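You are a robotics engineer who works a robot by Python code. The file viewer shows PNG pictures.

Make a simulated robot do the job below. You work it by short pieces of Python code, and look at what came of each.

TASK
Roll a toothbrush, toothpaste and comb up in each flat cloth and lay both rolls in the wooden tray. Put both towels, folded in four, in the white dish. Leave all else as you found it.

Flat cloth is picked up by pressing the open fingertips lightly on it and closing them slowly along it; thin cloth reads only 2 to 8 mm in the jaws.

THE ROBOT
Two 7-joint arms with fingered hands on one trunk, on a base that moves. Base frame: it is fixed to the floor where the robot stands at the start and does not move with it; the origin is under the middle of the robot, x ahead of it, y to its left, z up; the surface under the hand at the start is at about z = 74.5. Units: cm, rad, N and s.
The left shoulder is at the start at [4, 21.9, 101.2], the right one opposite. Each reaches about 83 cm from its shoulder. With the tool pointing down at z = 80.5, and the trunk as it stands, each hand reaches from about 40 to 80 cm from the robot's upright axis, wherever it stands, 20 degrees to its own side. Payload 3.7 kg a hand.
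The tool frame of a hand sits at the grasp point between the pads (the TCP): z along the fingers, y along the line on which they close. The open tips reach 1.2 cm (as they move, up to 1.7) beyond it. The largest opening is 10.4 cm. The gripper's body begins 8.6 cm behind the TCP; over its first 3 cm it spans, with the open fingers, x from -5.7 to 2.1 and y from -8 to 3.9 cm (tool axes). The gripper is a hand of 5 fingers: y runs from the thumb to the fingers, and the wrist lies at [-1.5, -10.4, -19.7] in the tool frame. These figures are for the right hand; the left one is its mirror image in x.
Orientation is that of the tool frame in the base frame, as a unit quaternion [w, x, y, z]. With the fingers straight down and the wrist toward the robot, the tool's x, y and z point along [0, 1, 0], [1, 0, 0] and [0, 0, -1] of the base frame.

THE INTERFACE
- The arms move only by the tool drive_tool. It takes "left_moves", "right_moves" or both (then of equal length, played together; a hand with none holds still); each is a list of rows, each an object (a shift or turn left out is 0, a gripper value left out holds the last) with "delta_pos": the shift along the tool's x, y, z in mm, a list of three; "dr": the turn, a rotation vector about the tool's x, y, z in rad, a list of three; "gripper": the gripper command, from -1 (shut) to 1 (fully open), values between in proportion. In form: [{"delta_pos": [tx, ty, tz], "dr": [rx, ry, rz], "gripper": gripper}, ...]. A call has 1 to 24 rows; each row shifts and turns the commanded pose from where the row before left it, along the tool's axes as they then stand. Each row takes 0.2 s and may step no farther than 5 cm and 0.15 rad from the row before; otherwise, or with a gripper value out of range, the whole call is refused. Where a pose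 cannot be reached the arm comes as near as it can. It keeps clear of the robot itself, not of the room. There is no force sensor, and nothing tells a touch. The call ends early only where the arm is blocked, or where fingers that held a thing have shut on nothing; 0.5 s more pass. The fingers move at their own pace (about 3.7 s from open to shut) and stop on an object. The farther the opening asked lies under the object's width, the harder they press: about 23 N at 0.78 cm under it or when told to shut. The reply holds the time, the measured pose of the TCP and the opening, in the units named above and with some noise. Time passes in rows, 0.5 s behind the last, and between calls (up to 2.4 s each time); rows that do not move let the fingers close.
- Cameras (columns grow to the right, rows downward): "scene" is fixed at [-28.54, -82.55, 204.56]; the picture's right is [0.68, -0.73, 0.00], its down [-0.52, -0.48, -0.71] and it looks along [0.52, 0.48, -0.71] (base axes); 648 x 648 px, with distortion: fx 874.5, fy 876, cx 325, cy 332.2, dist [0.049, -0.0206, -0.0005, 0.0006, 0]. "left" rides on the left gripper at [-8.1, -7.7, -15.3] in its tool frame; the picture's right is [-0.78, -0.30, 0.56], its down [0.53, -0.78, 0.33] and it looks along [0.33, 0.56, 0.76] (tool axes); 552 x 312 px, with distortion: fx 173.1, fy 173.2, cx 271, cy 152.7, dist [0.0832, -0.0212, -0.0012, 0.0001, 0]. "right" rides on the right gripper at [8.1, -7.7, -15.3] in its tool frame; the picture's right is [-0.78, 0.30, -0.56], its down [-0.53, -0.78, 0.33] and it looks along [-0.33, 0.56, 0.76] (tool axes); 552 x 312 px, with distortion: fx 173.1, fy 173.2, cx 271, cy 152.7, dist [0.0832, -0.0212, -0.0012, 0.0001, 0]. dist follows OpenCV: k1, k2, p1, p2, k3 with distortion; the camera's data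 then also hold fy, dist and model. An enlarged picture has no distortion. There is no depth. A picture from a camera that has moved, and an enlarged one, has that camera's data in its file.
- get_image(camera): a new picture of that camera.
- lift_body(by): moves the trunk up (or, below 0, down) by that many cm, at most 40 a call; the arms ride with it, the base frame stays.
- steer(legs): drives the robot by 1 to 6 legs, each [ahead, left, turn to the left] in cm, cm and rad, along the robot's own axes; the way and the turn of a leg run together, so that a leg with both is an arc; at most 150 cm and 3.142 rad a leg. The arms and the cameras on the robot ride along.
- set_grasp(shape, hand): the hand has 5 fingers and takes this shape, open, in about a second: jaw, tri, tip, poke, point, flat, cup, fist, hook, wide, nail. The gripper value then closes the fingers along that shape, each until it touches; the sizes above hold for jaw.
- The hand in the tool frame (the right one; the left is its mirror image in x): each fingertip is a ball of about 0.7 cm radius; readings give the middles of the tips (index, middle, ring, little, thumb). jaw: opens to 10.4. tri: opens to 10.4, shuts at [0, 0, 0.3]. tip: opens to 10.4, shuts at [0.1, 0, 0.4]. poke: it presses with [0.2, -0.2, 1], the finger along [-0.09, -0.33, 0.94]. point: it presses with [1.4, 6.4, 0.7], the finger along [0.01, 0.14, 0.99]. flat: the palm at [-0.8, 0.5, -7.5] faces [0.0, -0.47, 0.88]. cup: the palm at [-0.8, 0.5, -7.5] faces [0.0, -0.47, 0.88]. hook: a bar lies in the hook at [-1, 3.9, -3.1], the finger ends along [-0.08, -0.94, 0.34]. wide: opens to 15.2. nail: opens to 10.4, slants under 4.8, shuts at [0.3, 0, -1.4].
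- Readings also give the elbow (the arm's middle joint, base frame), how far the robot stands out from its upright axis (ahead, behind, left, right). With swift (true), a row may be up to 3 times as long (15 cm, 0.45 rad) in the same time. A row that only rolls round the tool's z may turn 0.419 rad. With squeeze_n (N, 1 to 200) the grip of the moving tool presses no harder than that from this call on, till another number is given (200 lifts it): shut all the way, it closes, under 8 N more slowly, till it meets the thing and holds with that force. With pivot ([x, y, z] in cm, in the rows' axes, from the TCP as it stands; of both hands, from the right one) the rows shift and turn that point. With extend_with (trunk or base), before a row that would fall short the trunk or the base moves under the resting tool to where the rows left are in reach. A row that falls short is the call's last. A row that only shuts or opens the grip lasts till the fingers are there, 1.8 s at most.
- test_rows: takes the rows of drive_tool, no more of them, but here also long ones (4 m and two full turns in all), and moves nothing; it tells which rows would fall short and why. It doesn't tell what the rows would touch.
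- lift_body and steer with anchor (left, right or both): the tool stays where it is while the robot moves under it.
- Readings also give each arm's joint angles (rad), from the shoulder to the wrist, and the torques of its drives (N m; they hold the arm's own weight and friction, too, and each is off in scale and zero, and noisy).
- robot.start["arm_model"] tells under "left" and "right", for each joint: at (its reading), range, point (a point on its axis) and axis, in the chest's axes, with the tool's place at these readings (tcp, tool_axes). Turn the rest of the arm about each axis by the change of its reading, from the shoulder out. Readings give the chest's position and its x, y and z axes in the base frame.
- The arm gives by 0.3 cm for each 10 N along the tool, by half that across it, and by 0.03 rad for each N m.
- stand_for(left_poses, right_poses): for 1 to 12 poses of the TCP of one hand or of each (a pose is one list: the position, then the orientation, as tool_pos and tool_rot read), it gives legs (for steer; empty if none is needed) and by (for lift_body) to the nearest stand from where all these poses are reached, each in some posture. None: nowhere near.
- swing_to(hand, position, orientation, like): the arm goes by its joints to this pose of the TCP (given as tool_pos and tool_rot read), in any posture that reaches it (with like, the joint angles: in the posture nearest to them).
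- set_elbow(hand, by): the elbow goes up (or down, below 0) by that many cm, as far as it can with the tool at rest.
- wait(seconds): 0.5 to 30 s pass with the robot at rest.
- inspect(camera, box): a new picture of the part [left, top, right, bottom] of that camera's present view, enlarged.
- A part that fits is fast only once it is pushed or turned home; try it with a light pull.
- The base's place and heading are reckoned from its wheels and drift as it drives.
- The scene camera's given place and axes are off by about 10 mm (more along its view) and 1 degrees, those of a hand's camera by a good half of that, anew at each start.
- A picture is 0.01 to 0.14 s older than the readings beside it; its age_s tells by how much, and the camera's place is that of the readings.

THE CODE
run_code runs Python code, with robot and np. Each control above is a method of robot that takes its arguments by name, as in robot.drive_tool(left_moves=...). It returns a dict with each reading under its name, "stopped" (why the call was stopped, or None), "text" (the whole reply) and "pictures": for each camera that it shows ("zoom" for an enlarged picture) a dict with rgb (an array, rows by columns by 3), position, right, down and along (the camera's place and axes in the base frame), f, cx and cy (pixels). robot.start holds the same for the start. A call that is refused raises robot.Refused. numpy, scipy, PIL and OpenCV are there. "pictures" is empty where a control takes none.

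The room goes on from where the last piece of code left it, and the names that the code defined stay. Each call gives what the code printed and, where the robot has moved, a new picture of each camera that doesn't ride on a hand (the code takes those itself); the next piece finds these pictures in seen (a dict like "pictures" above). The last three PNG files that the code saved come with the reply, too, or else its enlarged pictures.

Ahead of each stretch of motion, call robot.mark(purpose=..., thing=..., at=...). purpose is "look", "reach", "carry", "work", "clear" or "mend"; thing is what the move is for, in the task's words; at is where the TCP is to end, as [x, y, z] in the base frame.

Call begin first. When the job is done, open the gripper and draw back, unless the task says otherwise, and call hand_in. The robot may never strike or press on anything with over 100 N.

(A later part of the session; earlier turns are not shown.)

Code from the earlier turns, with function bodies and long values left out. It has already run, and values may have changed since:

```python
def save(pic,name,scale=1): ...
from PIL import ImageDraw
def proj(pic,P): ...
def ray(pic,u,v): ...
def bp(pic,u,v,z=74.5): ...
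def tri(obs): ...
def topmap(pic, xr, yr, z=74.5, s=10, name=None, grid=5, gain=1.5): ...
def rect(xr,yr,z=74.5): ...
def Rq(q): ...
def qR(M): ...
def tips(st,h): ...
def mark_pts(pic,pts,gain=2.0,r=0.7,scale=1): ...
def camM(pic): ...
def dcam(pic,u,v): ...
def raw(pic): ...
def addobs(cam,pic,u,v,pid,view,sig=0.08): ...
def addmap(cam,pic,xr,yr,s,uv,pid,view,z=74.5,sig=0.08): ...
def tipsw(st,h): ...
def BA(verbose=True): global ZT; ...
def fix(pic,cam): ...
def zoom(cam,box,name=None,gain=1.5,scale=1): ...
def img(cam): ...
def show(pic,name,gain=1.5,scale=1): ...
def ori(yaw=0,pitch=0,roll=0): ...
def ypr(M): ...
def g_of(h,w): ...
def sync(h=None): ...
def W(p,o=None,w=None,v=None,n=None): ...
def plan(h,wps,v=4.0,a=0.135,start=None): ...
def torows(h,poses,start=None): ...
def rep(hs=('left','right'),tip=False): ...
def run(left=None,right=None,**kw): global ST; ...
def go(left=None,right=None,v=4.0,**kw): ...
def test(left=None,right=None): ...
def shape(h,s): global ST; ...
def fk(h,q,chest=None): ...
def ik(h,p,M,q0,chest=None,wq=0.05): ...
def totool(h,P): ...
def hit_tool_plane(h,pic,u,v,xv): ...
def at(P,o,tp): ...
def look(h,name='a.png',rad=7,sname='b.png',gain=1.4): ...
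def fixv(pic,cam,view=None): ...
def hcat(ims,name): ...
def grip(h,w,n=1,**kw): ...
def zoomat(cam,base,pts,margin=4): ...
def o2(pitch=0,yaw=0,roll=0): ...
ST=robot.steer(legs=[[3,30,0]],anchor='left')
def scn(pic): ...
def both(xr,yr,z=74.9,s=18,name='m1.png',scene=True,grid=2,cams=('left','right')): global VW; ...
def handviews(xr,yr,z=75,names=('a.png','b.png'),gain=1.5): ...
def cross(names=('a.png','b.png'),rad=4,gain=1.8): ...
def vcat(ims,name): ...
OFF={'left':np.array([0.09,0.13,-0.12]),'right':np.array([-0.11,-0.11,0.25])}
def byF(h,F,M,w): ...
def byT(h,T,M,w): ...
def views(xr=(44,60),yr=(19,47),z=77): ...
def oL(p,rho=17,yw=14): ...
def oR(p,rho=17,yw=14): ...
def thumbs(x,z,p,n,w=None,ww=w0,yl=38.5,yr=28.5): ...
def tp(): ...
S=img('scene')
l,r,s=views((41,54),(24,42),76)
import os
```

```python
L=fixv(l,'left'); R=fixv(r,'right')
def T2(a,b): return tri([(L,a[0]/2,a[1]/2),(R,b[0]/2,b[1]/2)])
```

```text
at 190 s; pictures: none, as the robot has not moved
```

```python
print('white end ctr',T2((548,132),(800,337)))
print('neck bdry top',T2((488,294),(432,103)))
print('corner tip',T2((638,235),(438,282)))
print('cap end top',T2((612,217),(470,243)))
print('paste band top',T2((553,311),(292,122)))
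print('near-right fold',T2((873,93),(620,628)))
Sd=scn(zoomat('scene',scn(img('scene')),rect((38,70),(-12,20),75)))
topmap(Sd,(38,72),(-12,22),z=75.2,s=22,name='a.png',grid=2,gain=1.4)
Rr=fixv(img('right'),'right'); topmap(Rr,(38,72),(-12,22),z=75.2,s=22,name='b.png',grid=2,gain=1.2)
```

```text
white end ctr (array([50.63 , 27.414, 75.732]), [0.15230397738018261, 0.15230397738016874])
neck bdry top (array([47.307, 33.334, 76.725]), [0.1531020320989702, 0.1531020320989714])
corner tip (array([44.929, 29.343, 76.824]), [0.18369579038367914, 0.18369579038368664])
cap end top (array([45.68 , 29.502, 77.465]), [0.18404528566592168, 0.18404528566590533])
paste band top (array([44.917, 32.709, 77.183]), [0.10072527205282053, 0.10072527205280696])
near-right fold (array([43.296, 22.274, 75.751]), [0.1933699022321973, 0.1933699022321914])
at 190 s; pictures: a.png, b.png
```

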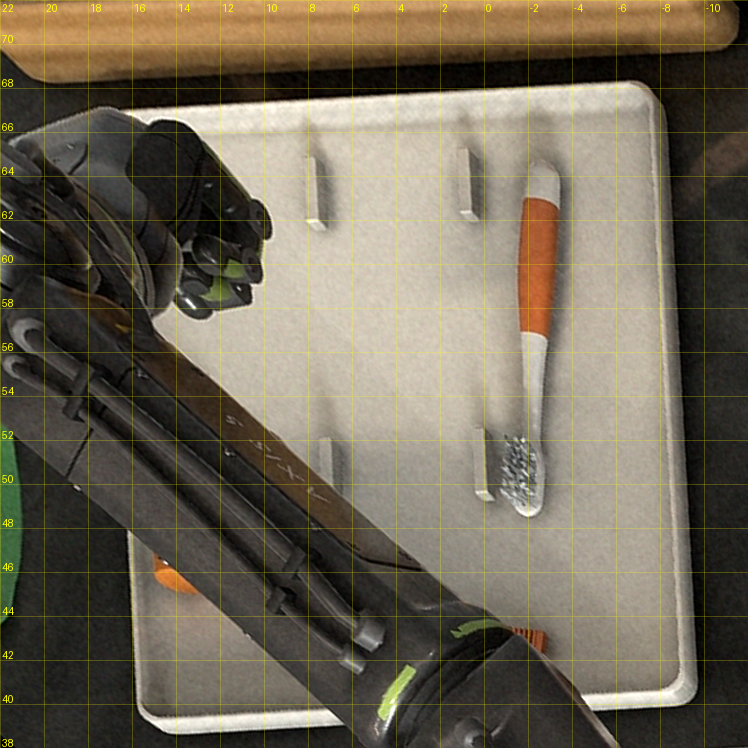

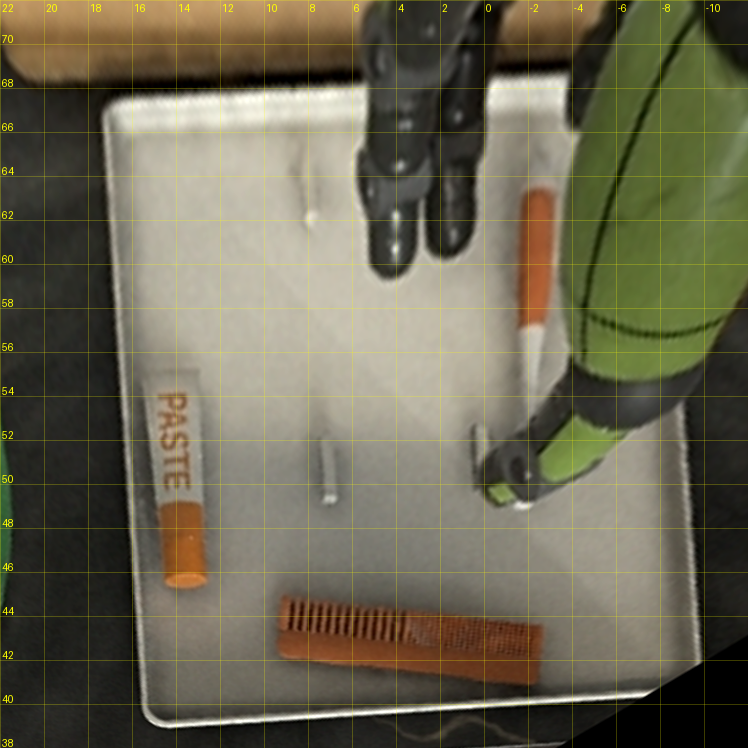

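```python
G=np.array([49.65,29.15,0])-OFF['right']; G[2]=0
print(OFF)
robot.mark(purpose='mend',thing='green toothbrush',at=[G[0],G[1],76.1])
o=o2(0,29)
go(right=[W((G[0],G[1]-6,82.5),o2(0,27),w=3.2),W(G+[0,0,78.6],o)])
rep(('right',),tip=True); print(tips(ST,'right')+OFF['right'])
l,r,s=views((42,56),(22,40),76)
```

```text
{'left': array([ 0.09,  0.13, -0.12]), 'right': array([-0.11, -0.11,  0.25])}
right pos [49.83 29.37 78.69] ypr [28.9 -0.2 -0.1] w 3.31 err [0.07 0.11 0.09] elb [33.92, -4.12, 89.9]
   q [1.152, 0.454, -1.173, 1.95, 0.796, -1.45, 0.82] tq [18.94, -0.49, 6.22, 2.7, -0.5, 0.78, 0.15]
   tips [[0.93, 2.31, 0.45], [-0.89, 2.27, 0.46], [-2.56, -0.75, -5.49], [-3.61, -0.83, -6.18], [-0.02, -2.33, 0.36]]
t 192.5 stopped None
[[51.294 31.191 78.496]
 [52.139 29.578 78.491]
 [50.277 26.658 84.433]
 [50.712 25.701 85.126]
 [47.692 28.116 78.571]]
at 192 s; pictures: scene, a.png, b.png, c.png
```

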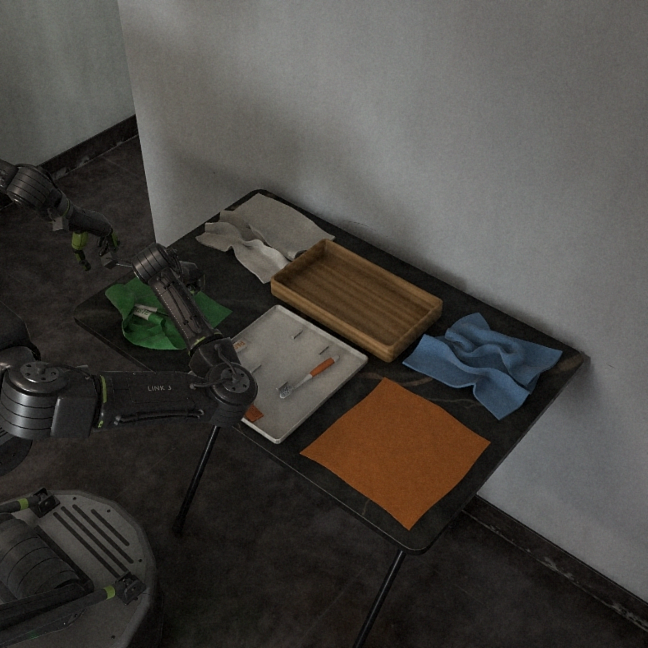

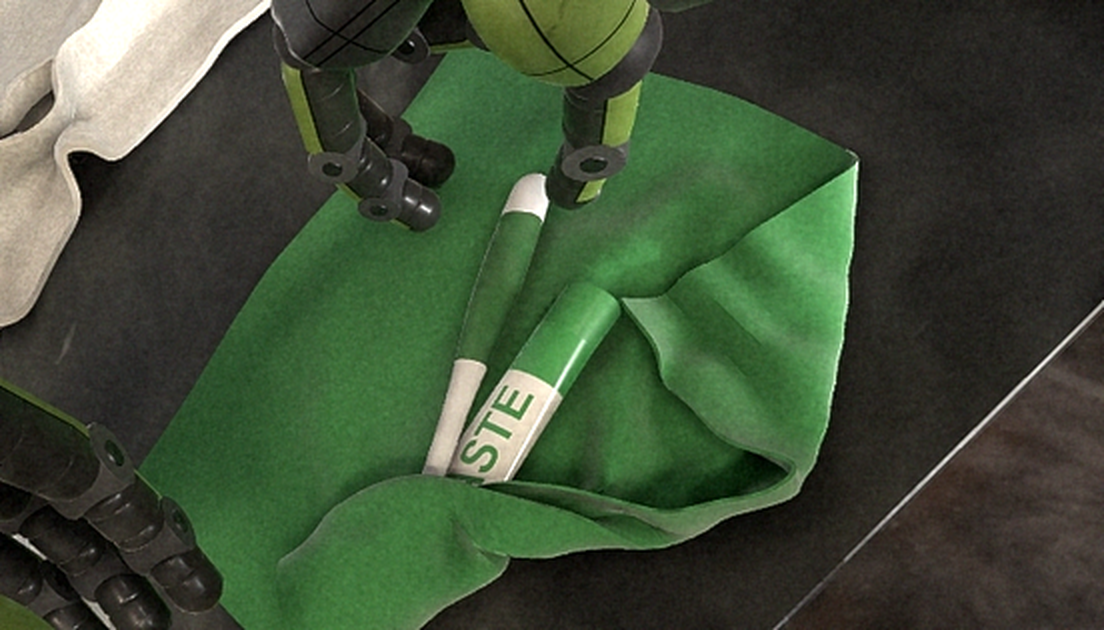

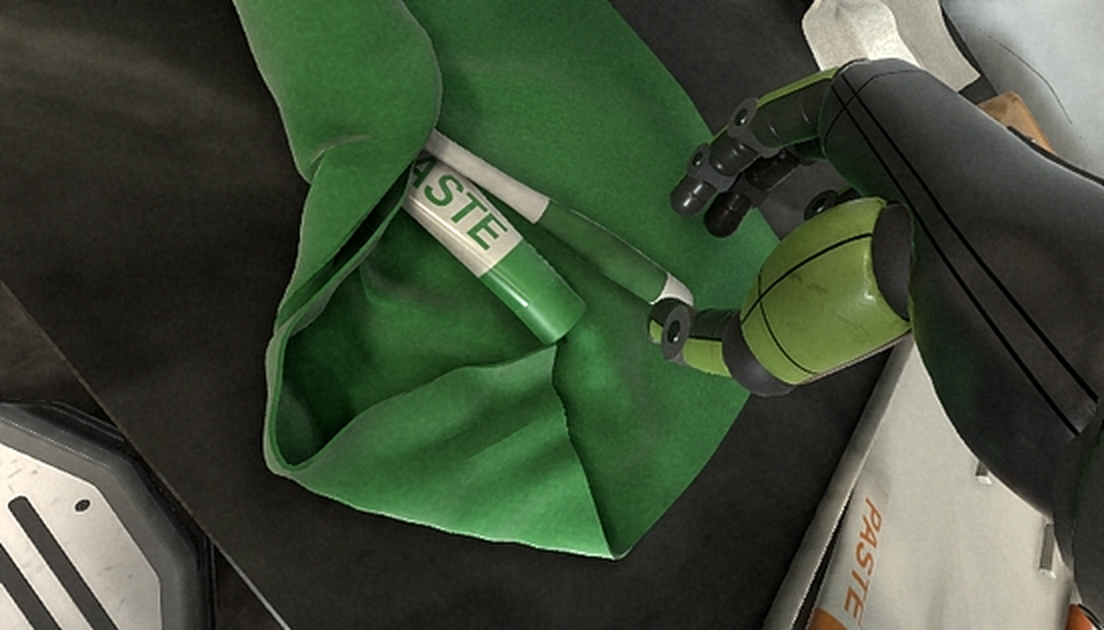

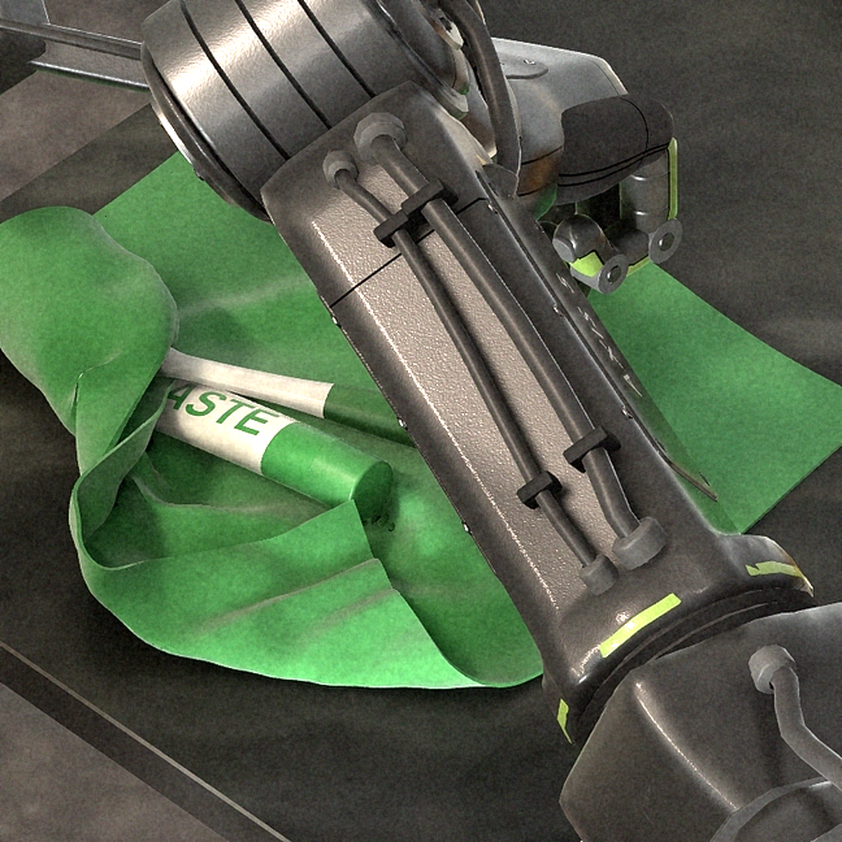

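```python
go(right=[W(G+[-0.05,-0.05,76.0],o,v=1.5)])
print(ST['right_tool_pos'],ST['right_joint torques'])
grip('right',0,n=2,squeeze_n=8)
print('w',ST['right_grip_width'])
ax=np.array([0.485,-0.875,0])
go(right=[W(G+ax*1.5+[0,0,76.6],o,v=1.0),W(G+ax*5.5+[0,0,77.6],o,v=1.4)])
rep(('right',),tip=True)
l,r,s=views((40,56),(20,44),76)
```

```text
[49.8, 29.38, 76.06] [18.72, -0.14, 5.97, 3.0, -0.55, 0.69, 0.18]
w 0.81
STOPPED stopped in row 5 (right hand): the held thing left the tool; the commanded pose is now the measured one
t: 197.3
left_tool_pos: [41.97, 44.16, 85.94]
left_tool_rot: [-0.028, 0.793, 0.607, -0.034]
left_grip_width: 2.62
left_shape: jaw
left_fingertips: [[-0.61, 1.83, 0.38], [1.1, 2.08, 0.4], [2.79, 1.93, -0.03], [4.27, 2.21, -1.29], [0.03, -1.99, 0.3]]
left_joint angles: [1.847, 0.948, -1.663, 2.327, 1.272, -1.302, 1.185]
left_joint torques: [12.1, -1.28, 6.0, -2.02, -0.65, 0.21, -0.05]
left_elbow: [2
right pos [52.52 24.58 77.72] ypr [29.  -0.2 -0.1] w 0.0 err [0. 0. 0.] elb [32.11, -7.68, 90.3]
   q [1.134, 0.579, -1.15, 1.906, 0.857, -1.337, 0.696] tq [18.97, 0.58, 6.31, 2.73, -0.47, 0.8, 0.16]
   tips [[0.82, 0.4, 0.47], [-0.89, 0.22, 0.41], [-2.51, -0.73, -5.57], [-3.56, -0.84, -6.16], [0.0, -0.54, 0.29]]
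t 197.3 stopped stopped in row 5 (right hand): the held thing left the tool; the commanded pose is now the measured one
at 197 s; pictures: scene, a.png, b.png, c.png
```

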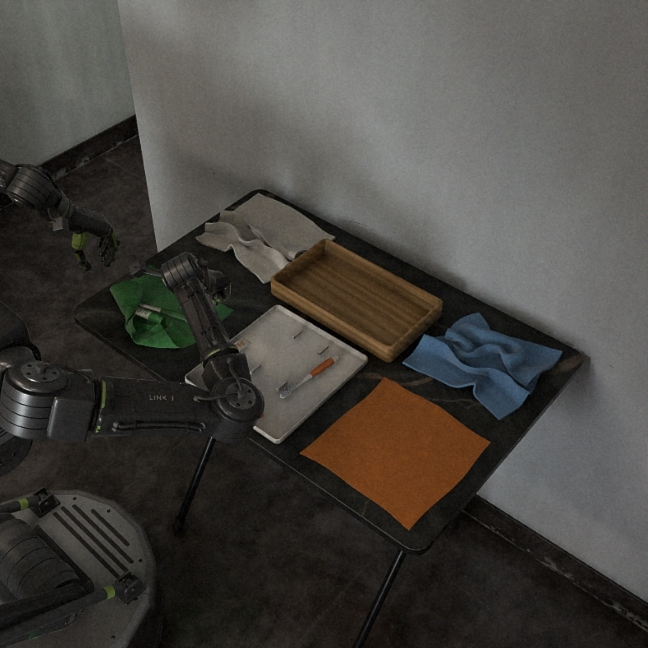

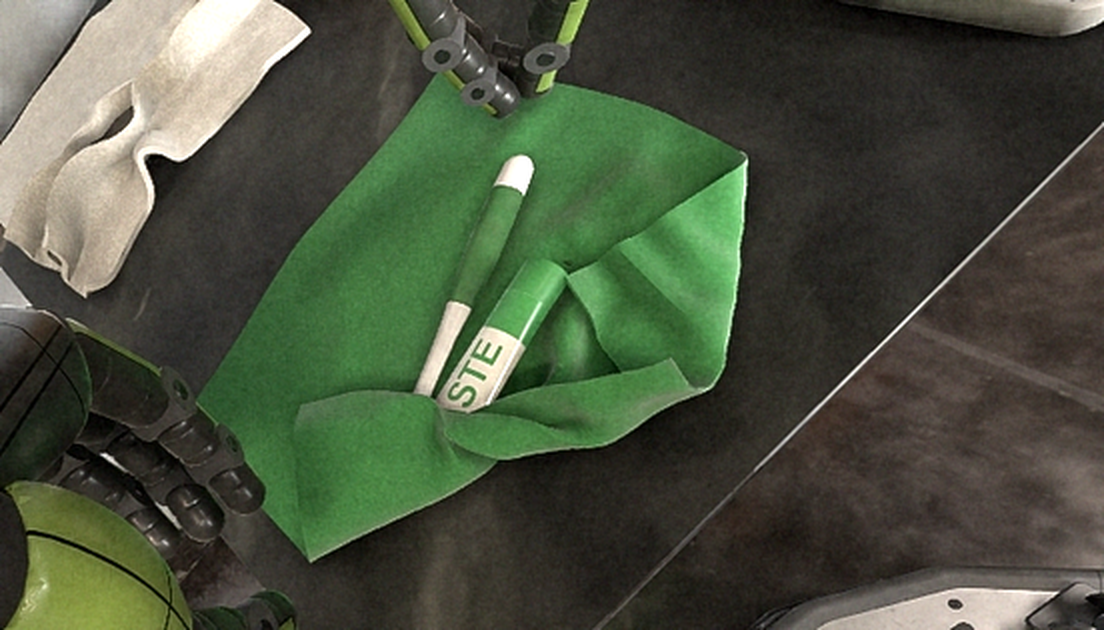

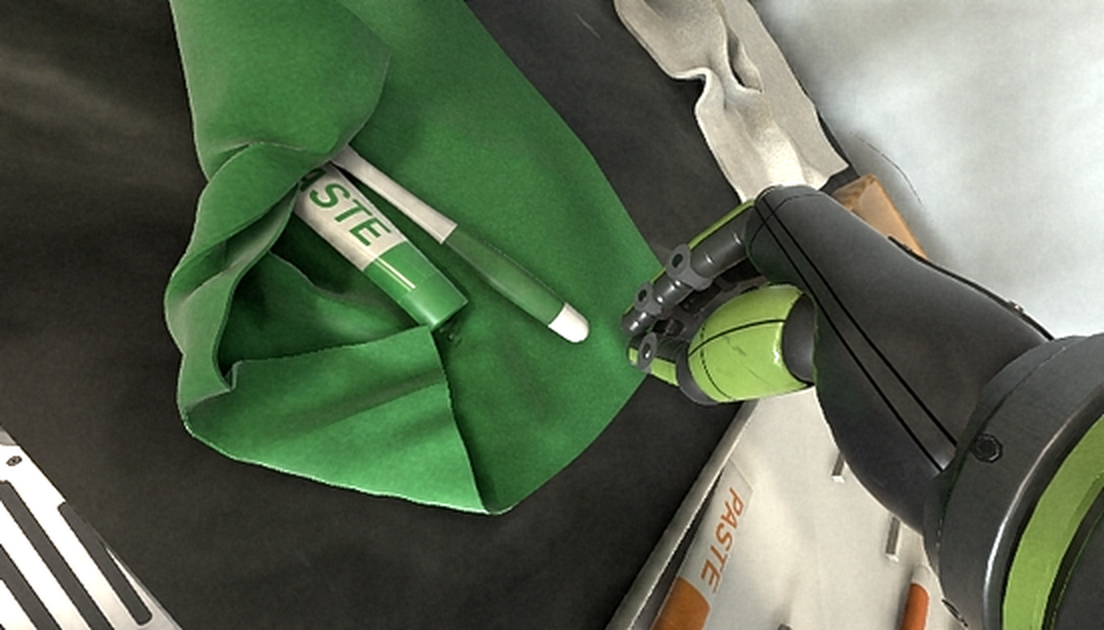

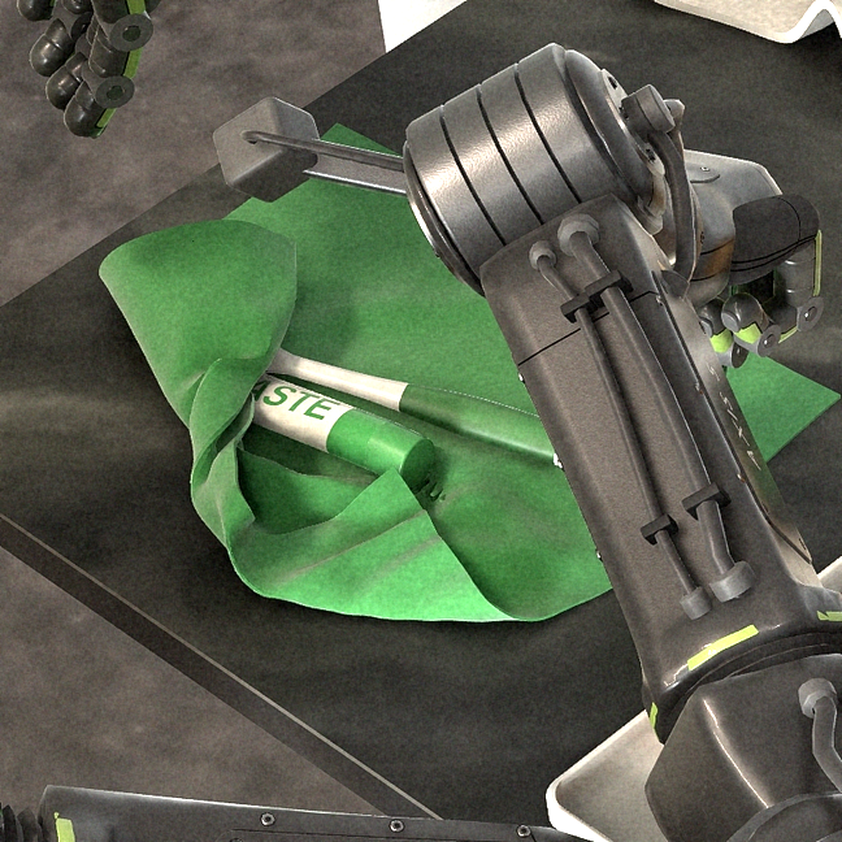

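```python
l,r,s=views((44,55),(24,37),76)
L=fixv(l,'left'); R=fixv(r,'right')
both((38,58),(20,48),z=75.8,s=20,name='c.png')
```

```text
at 197 s; pictures: a.png, b.png, c.png
```

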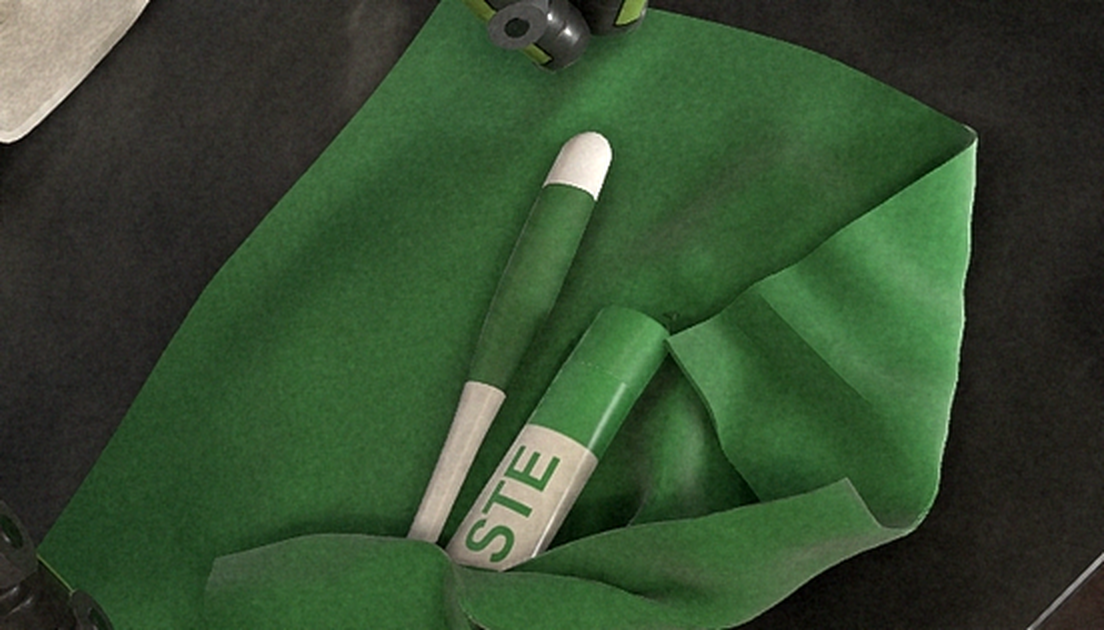

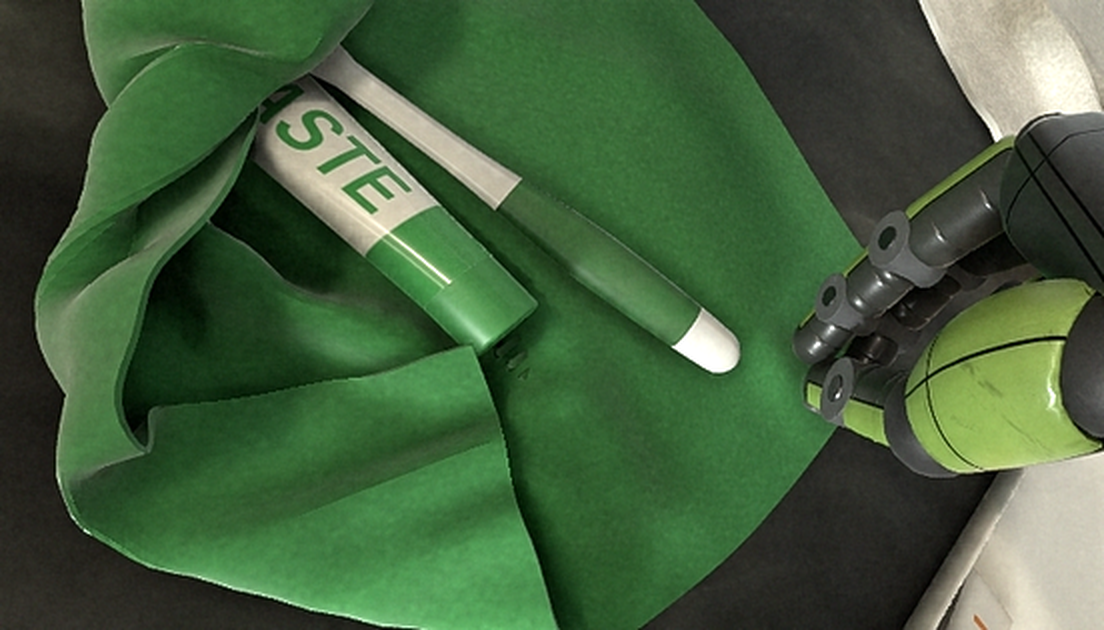

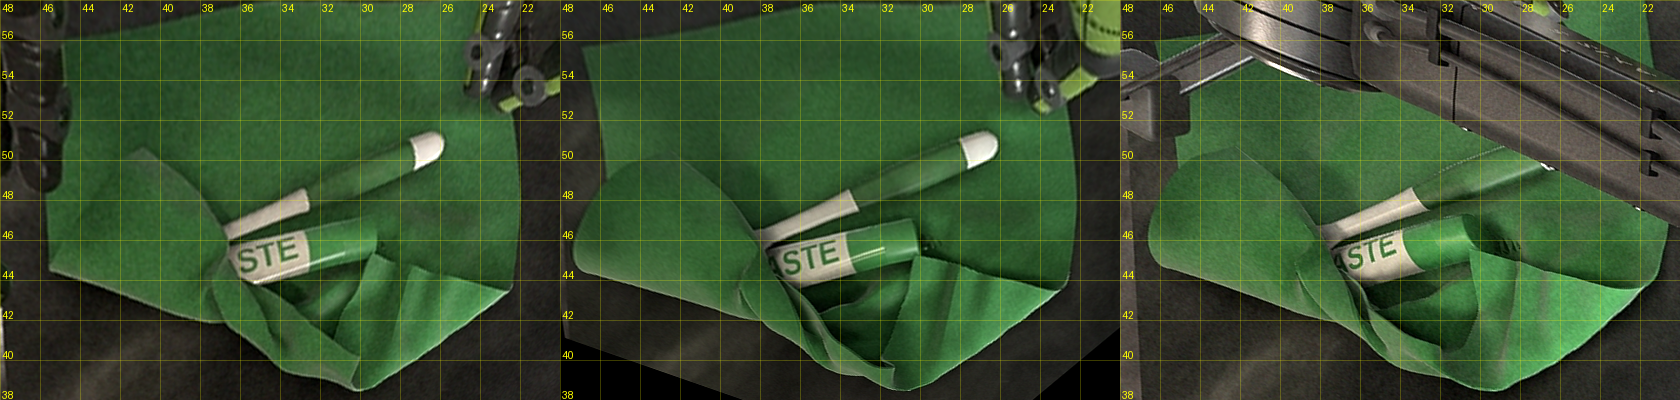

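```python
print('white tip',T2((597,133),(735,366)))
print('white/green bdry mid',T2((573,186),(686,327)))
print('neck bdry',T2((486,386),(511,193)))
print('cap end top',T2((640,315),(512,322)))
print('corner tip',T2((667,339),(473,347)))
print('left corner',tri([(fixv(VW['left'],'left'),*proj(fixv(VW['left'],'left'),[[50.7,40.9,75.8]])[0]),(fixv(VW['right'],'right'),*proj(fixv(VW['right'],'right'),[[50.4,42.3,75.8]])[0])]))
Tt=tips(ST,'right')+OFF['right']; print(Tt)
Lf=fixv(img('left'),'left')
z=zoomat('left',img('left'),[Tt[0]+d for d in ([4,4,4],[-4,-4,-4],[4,-4,0],[-4,4,0])]); Z=fixv(z,'left')
im=show(z,None,1.6,2); d=ImageDraw.Draw(im)
for p in Tt[[0,1,4]]:
    u,v=proj(Z,p)[0]*2; rr=0.7*Z['f']*2/np.linalg.norm(p-Z['position']); d.ellipse([u-rr,v-rr,u+rr,v+rr],outline=(255,0,0))
im.save('a.png')
```

```text
white tip (array([50.505, 26.15 , 76.437]), [0.06980254582443887, 0.06980254582442853])
white/green bdry mid (array([49.561, 27.83 , 77.025]), [0.06584308584801424, 0.06584308584798906])
neck bdry (array([47.558, 32.934, 76.866]), [0.10350296811283637, 0.10350296811285328])
cap end top (array([45.565, 29.963, 77.685]), [0.18943730665191968, 0.18943730665191366])
corner tip (array([44.806, 29.951, 77.232]), [0.12289395916719667, 0.12289395916720901])
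left corner (array([49.356, 40.71 , 77.783]), [0.03572467084168481, 0.035724670841681475])
[[52.365 25.381 77.5  ]
 [53.035 23.798 77.563]
 [52.962 21.922 83.543]
 [53.372 20.951 84.135]
 [51.939 24.208 77.678]]
at 197 s; pictures: a.png
```

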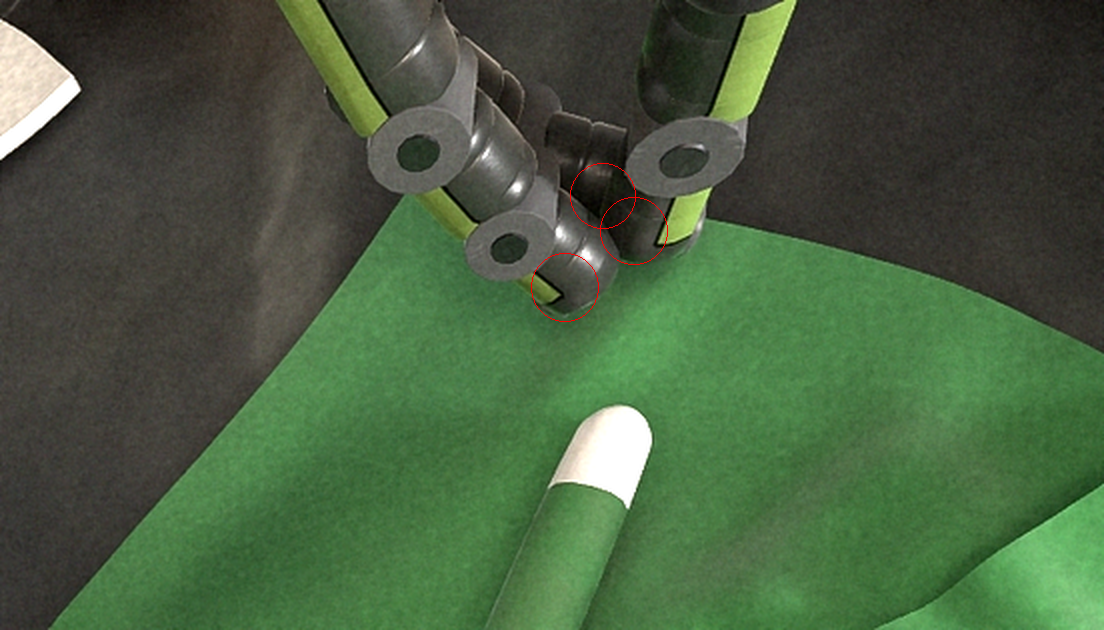

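```python
print('teeth',T2((672,318),(513,362)))
# near right fold & far right corner from wider views
l2,r2,s2=views((40,60),(20,34),75.5)
L2=fixv(l2,'left'); R2=fixv(r2,'right')
```

```text
teeth (array([45.449, 29.268, 76.578]), [0.1897494180634616, 0.18974941806346501])
at 197 s; pictures: a.png, b.png, c.png
```

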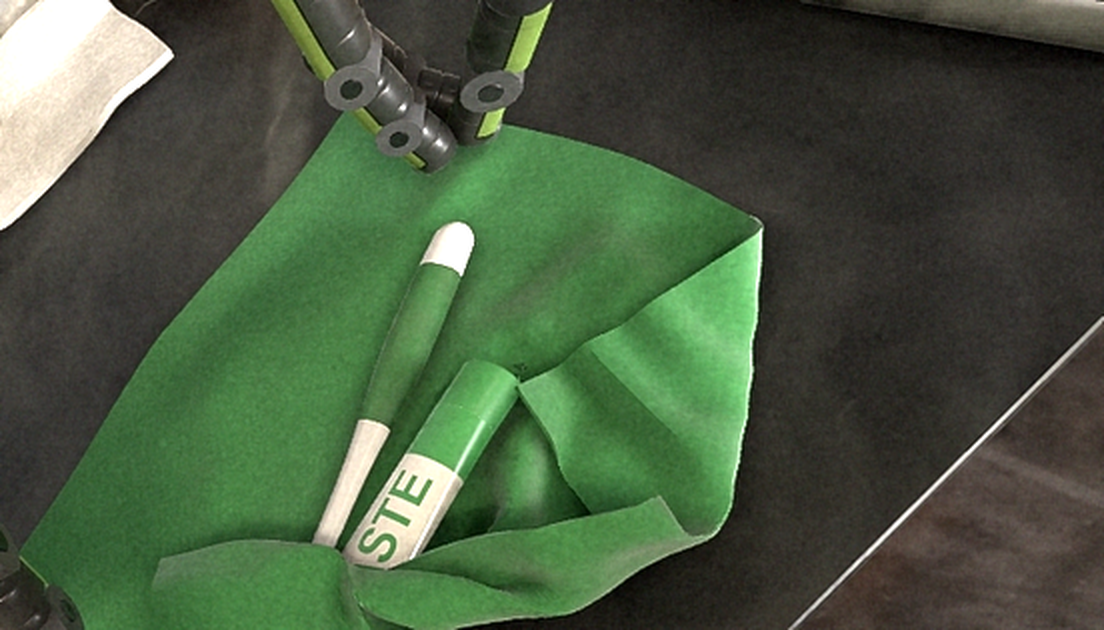

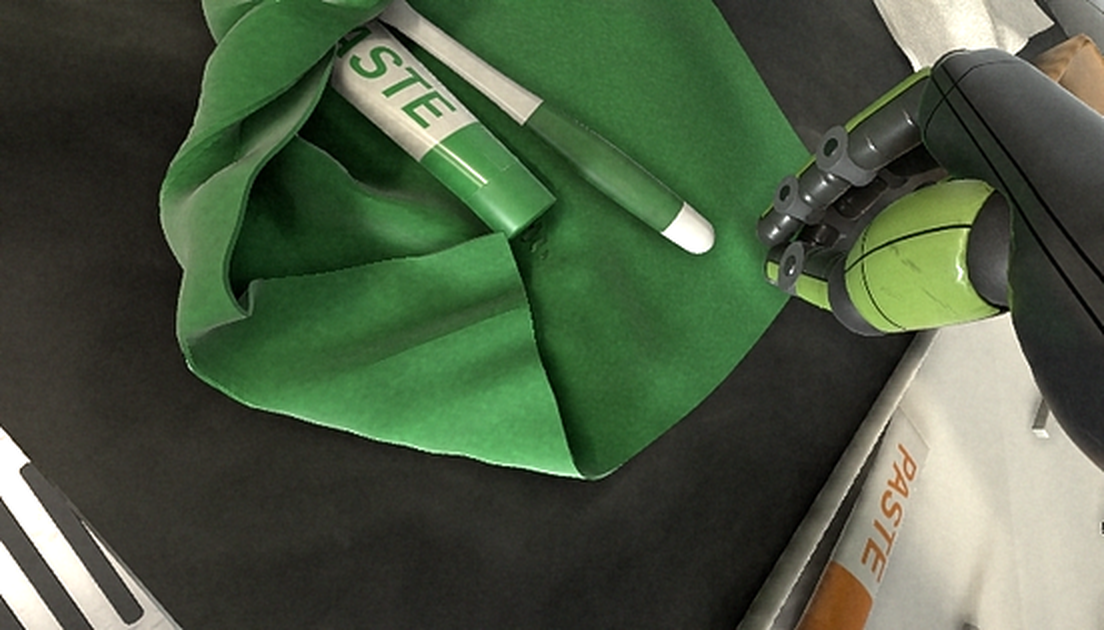

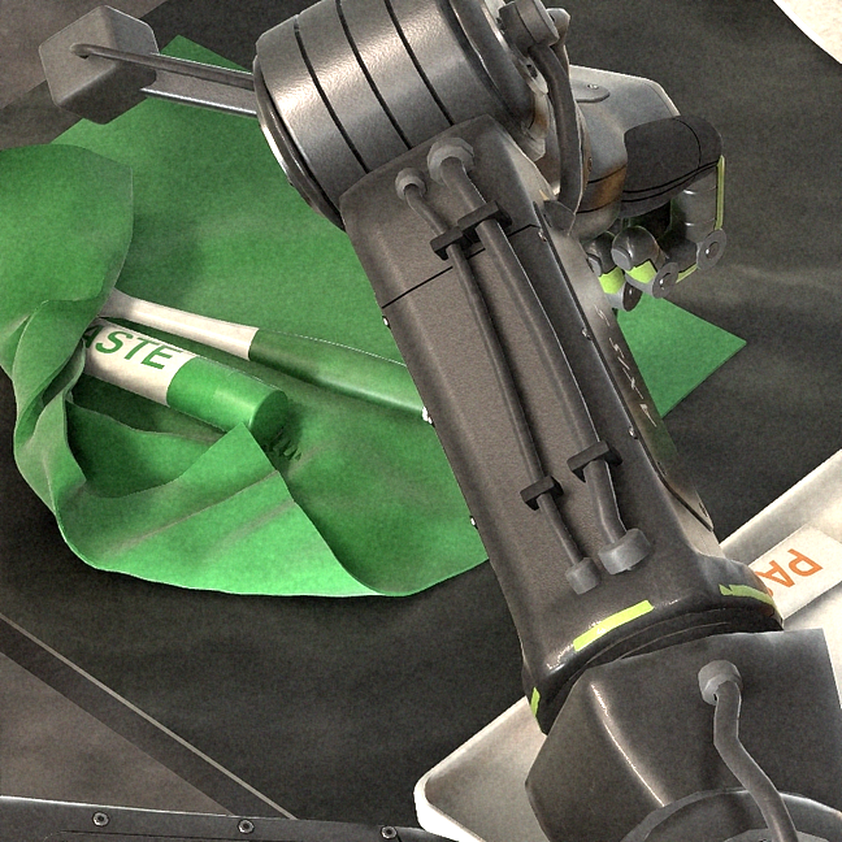

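```python
def T3(a=None,b=None,c=None,P=None):
    P=P or (L2,R2,s2); ob=[]
    if a: ob.append((P[0],a[0]/2,a[1]/2))
    if b: ob.append((P[1],b[0]/2,b[1]/2))
    if c: ob.append((P[2],c[0]/1.3,c[1]/1.3))
    p,e=tri(ob); return p.round(2),np.round(e,2)
for nm,a,b,c in [('teeth',(521,369),(537,245),(285,450)),('neck',(373,421),(535,112),(256,338)),('corner',(519,385),(506,233),(246,425)),('fold',(760,222),(595,478),(385,596))]:
    print(nm,'LS',T3(a,None,c),'RS',T3(None,b,c),'LR',T3(a,b,None))
print('far right corner', T3((345,112),None,(746,342)))
print(L2['position'],R2['position'])
```

```text
teeth LS (array([45.8 , 28.83, 75.52]), array([0.05, 0.05])) RS (array([46.2 , 29.44, 74.84]), array([0.04, 0.04])) LR (array([45.49, 29.26, 76.51]), array([0.19, 0.19]))
neck LS (array([47.99, 32.74, 76.17]), array([0.08, 0.08])) RS (array([48.34, 33.34, 75.54]), array([0.11, 0.11])) LR (array([47.59, 32.93, 76.9 ]), array([0.08, 0.08]))
corner LS (array([45.05, 29.63, 76.55]), array([0.08, 0.08])) RS (array([45.33, 30.09, 76.07]), array([0.09, 0.09])) LR (array([44.81, 29.93, 77.23]), array([0.15, 0.15]))
fold LS (array([43.9 , 22.06, 75.23]), array([0.11, 0.11])) RS (array([44.07, 22.41, 74.85]), array([0.16, 0.16])) LR (array([43.56, 22.79, 76.17]), array([0.16, 0.16]))
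far right corner (array([59.73, 23.14, 74.19]), array([0.04, 0.04]))
[ 33.985  38.549 101.3  ] [40.818 28.038 93.331]
at 197 s; pictures: none, as the robot has not moved
```

```python
a=bp(R,705/2,342/2,75.5); b=bp(R,511/2,196/2,75.55); print('R',a,b)
print('L',bp(L,580/2,165/2,75.5),bp(L,486/2,388/2,75.55))
d=(b-a)/np.linalg.norm(b-a); yawb=np.degrees(np.arctan2(-d[0],d[1])); print(yawb)
G=a+d*2.3-OFF['right']; G[2]=0; print(G)
o=o2(0,yawb)
robot.mark(purpose='mend',thing='green toothbrush',at=[G[0],G[1],74.4])
shape('right','nail')
tx=o[:,0]*0.3
go(right=[W(G-tx+[0,0,78.0],o,w=3.0,n=6),W(G-tx+[0,0,76.2],o,n=8)],squeeze_n=6)
rep(('right',),tip=True); print(tips(ST,'right')+OFF['right'])
l,r,s=views((44,56),(22,36),76)
```

```text
R [50.717 27.151 75.5  ] [48.17 33.29 75.55]
L [50.749 26.603 75.5  ] [48.126 32.66  75.55 ]
22.533822707025365
[49.945 29.385  0.   ]
right pos [50.08 29.11 76.21] ypr [22.3  0.1 -0.1] w 3.01 err [0.02 0.   0.01] elb [33.51, -3.7, 88.59]
   q [1.107, 0.438, -1.206, 1.937, 0.695, -1.471, 0.932] tq [18.82, -0.17, 5.76, 2.56, -0.66, 0.66, 0.19]
   tips [[0.23, 2.21, -1.41], [-0.94, -0.42, -4.76], [-2.5, -0.69, -5.55], [-3.61, -0.79, -6.16], [0.21, -2.23, -1.47]]
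t 201.4 stopped None
[[51.93  30.053 77.866]
 [49.943 27.979 81.222]
 [50.285 26.434 82.014]
 [50.614 25.37  82.625]
 [47.828 28.352 77.933]]
at 201 s; pictures: scene, a.png, b.png, c.png
```

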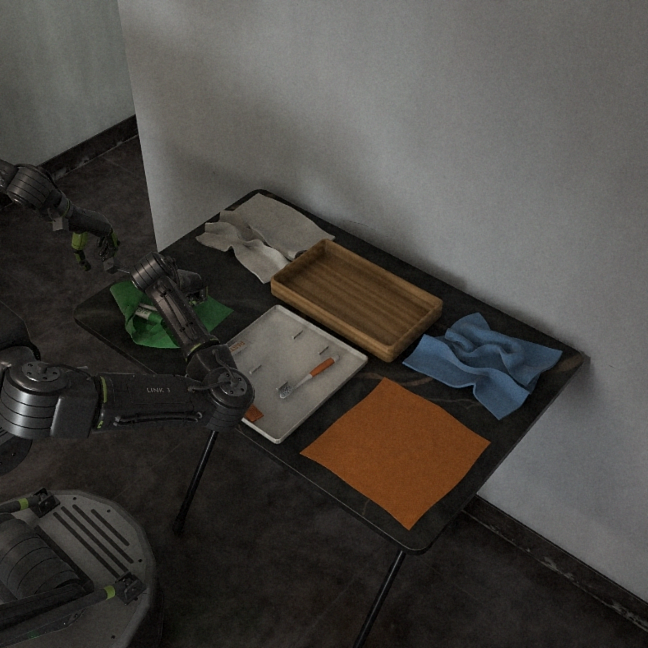

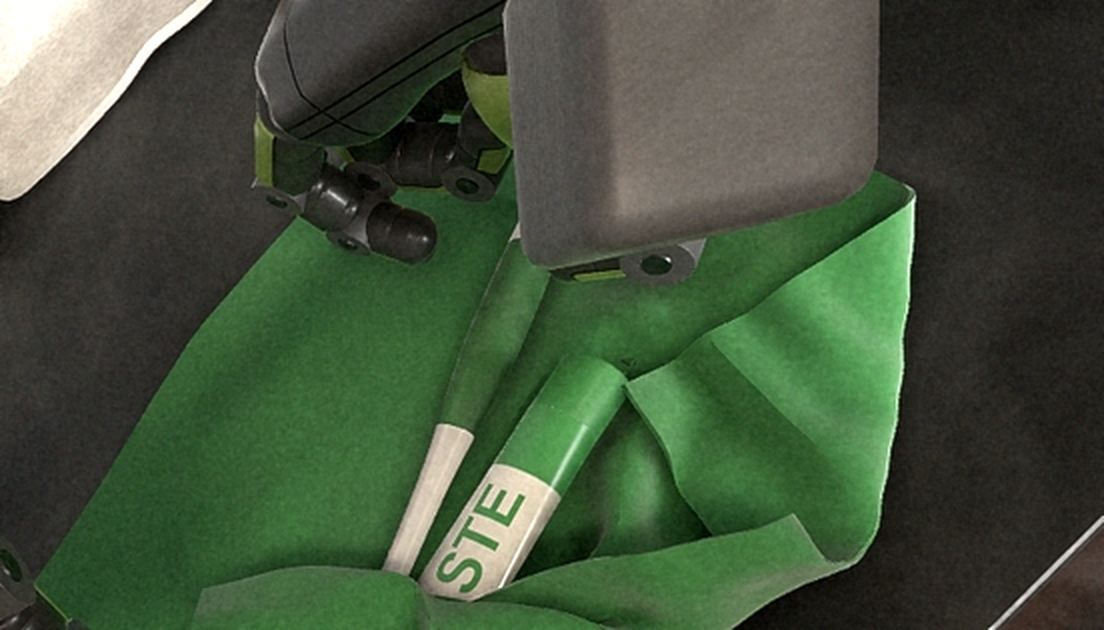

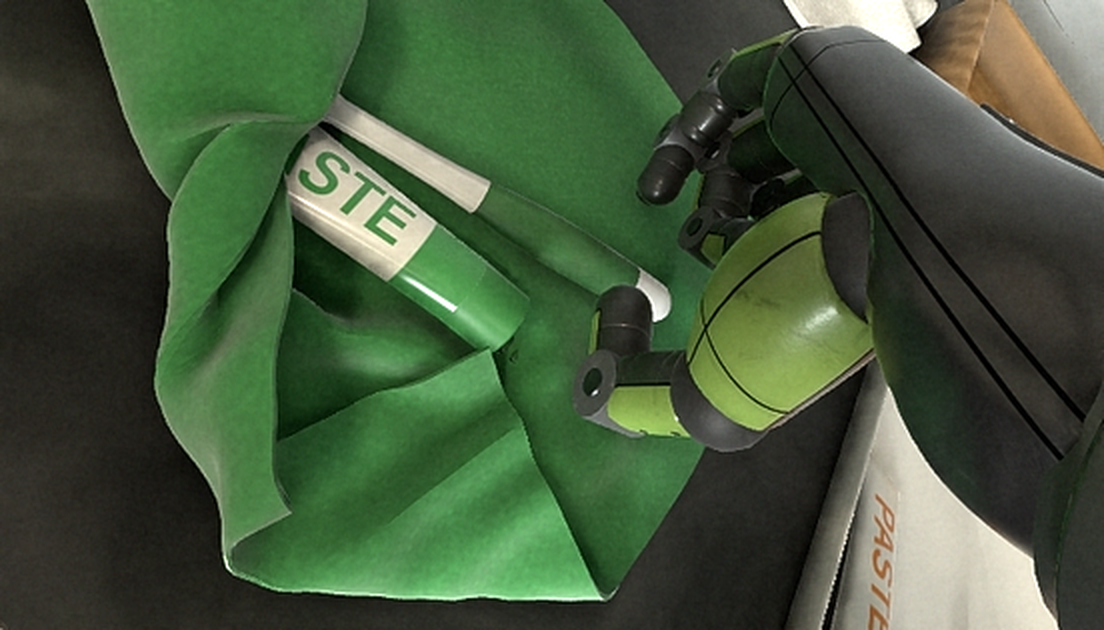

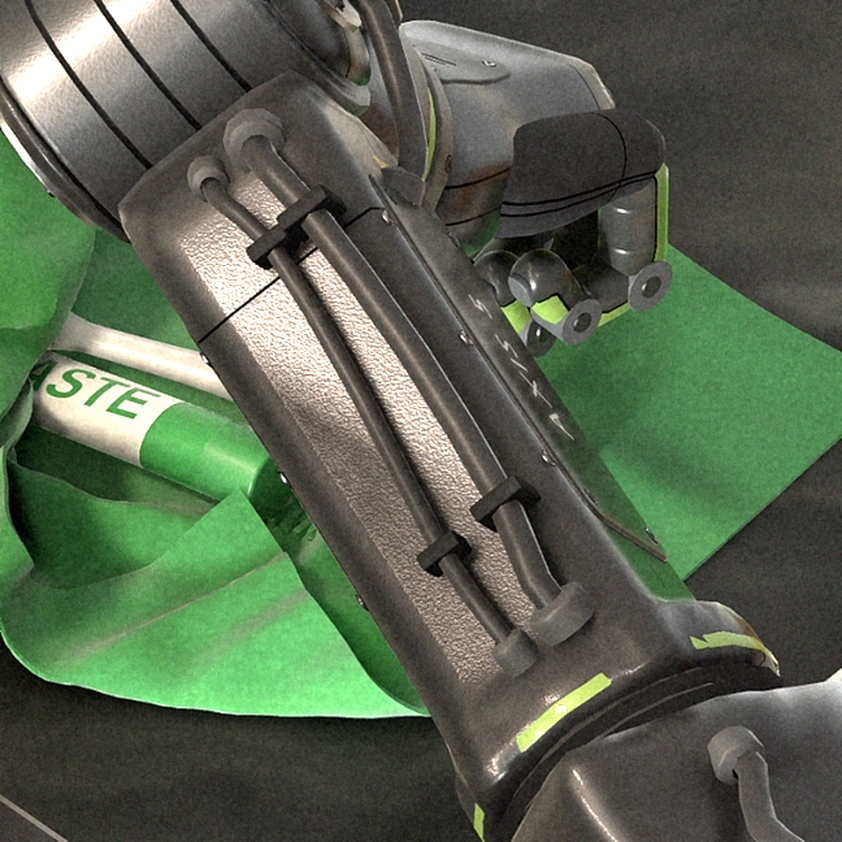

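```python
go(right=[W(G-tx+[0,0,74.3],o,v=0.8)])
print(ST['right_tool_pos'],ST['right_joint torques'])
grip('right',0,n=2,squeeze_n=7)
print('w',ST['right_grip_width'],ST['right_tool_pos'])
ax=-d.copy(); ax[2]=0
go(right=[W(G-tx+ax*0.7+[0,0,75.0],o,v=0.7),W(G-tx+ax*3.0+[0,0,75.6],o,v=1.2)])
rep(('right',),tip=True)
l,r,s=views((40,56),(20,44),76)
```

```text
[50.1, 29.09, 74.31] [19.12, -0.15, 5.9, 2.88, -0.67, 0.67, 0.19]
w 0.34 [50.1, 29.11, 74.4]
right pos [51.27 26.32 75.57] ypr [22.3  0.1 -0.1] w 0.24 err [ 0.06 -0.02 -0.03] elb [32.41, -5.9, 88.6]
   q [1.086, 0.515, -1.183, 1.932, 0.717, -1.415, 0.871] tq [19.91, -0.33, 6.1, 2.51, -0.55, 0.69, 0.17]
   tips [[0.5, 0.67, -1.22], [-0.91, -0.19, -5.89], [-2.53, -0.45, -6.54], [-3.78, -0.45, -7.03], [0.31, -1.53, -1.32]]
t 206.1 stopped None
at 206 s; pictures: scene, a.png, b.png, c.png
```

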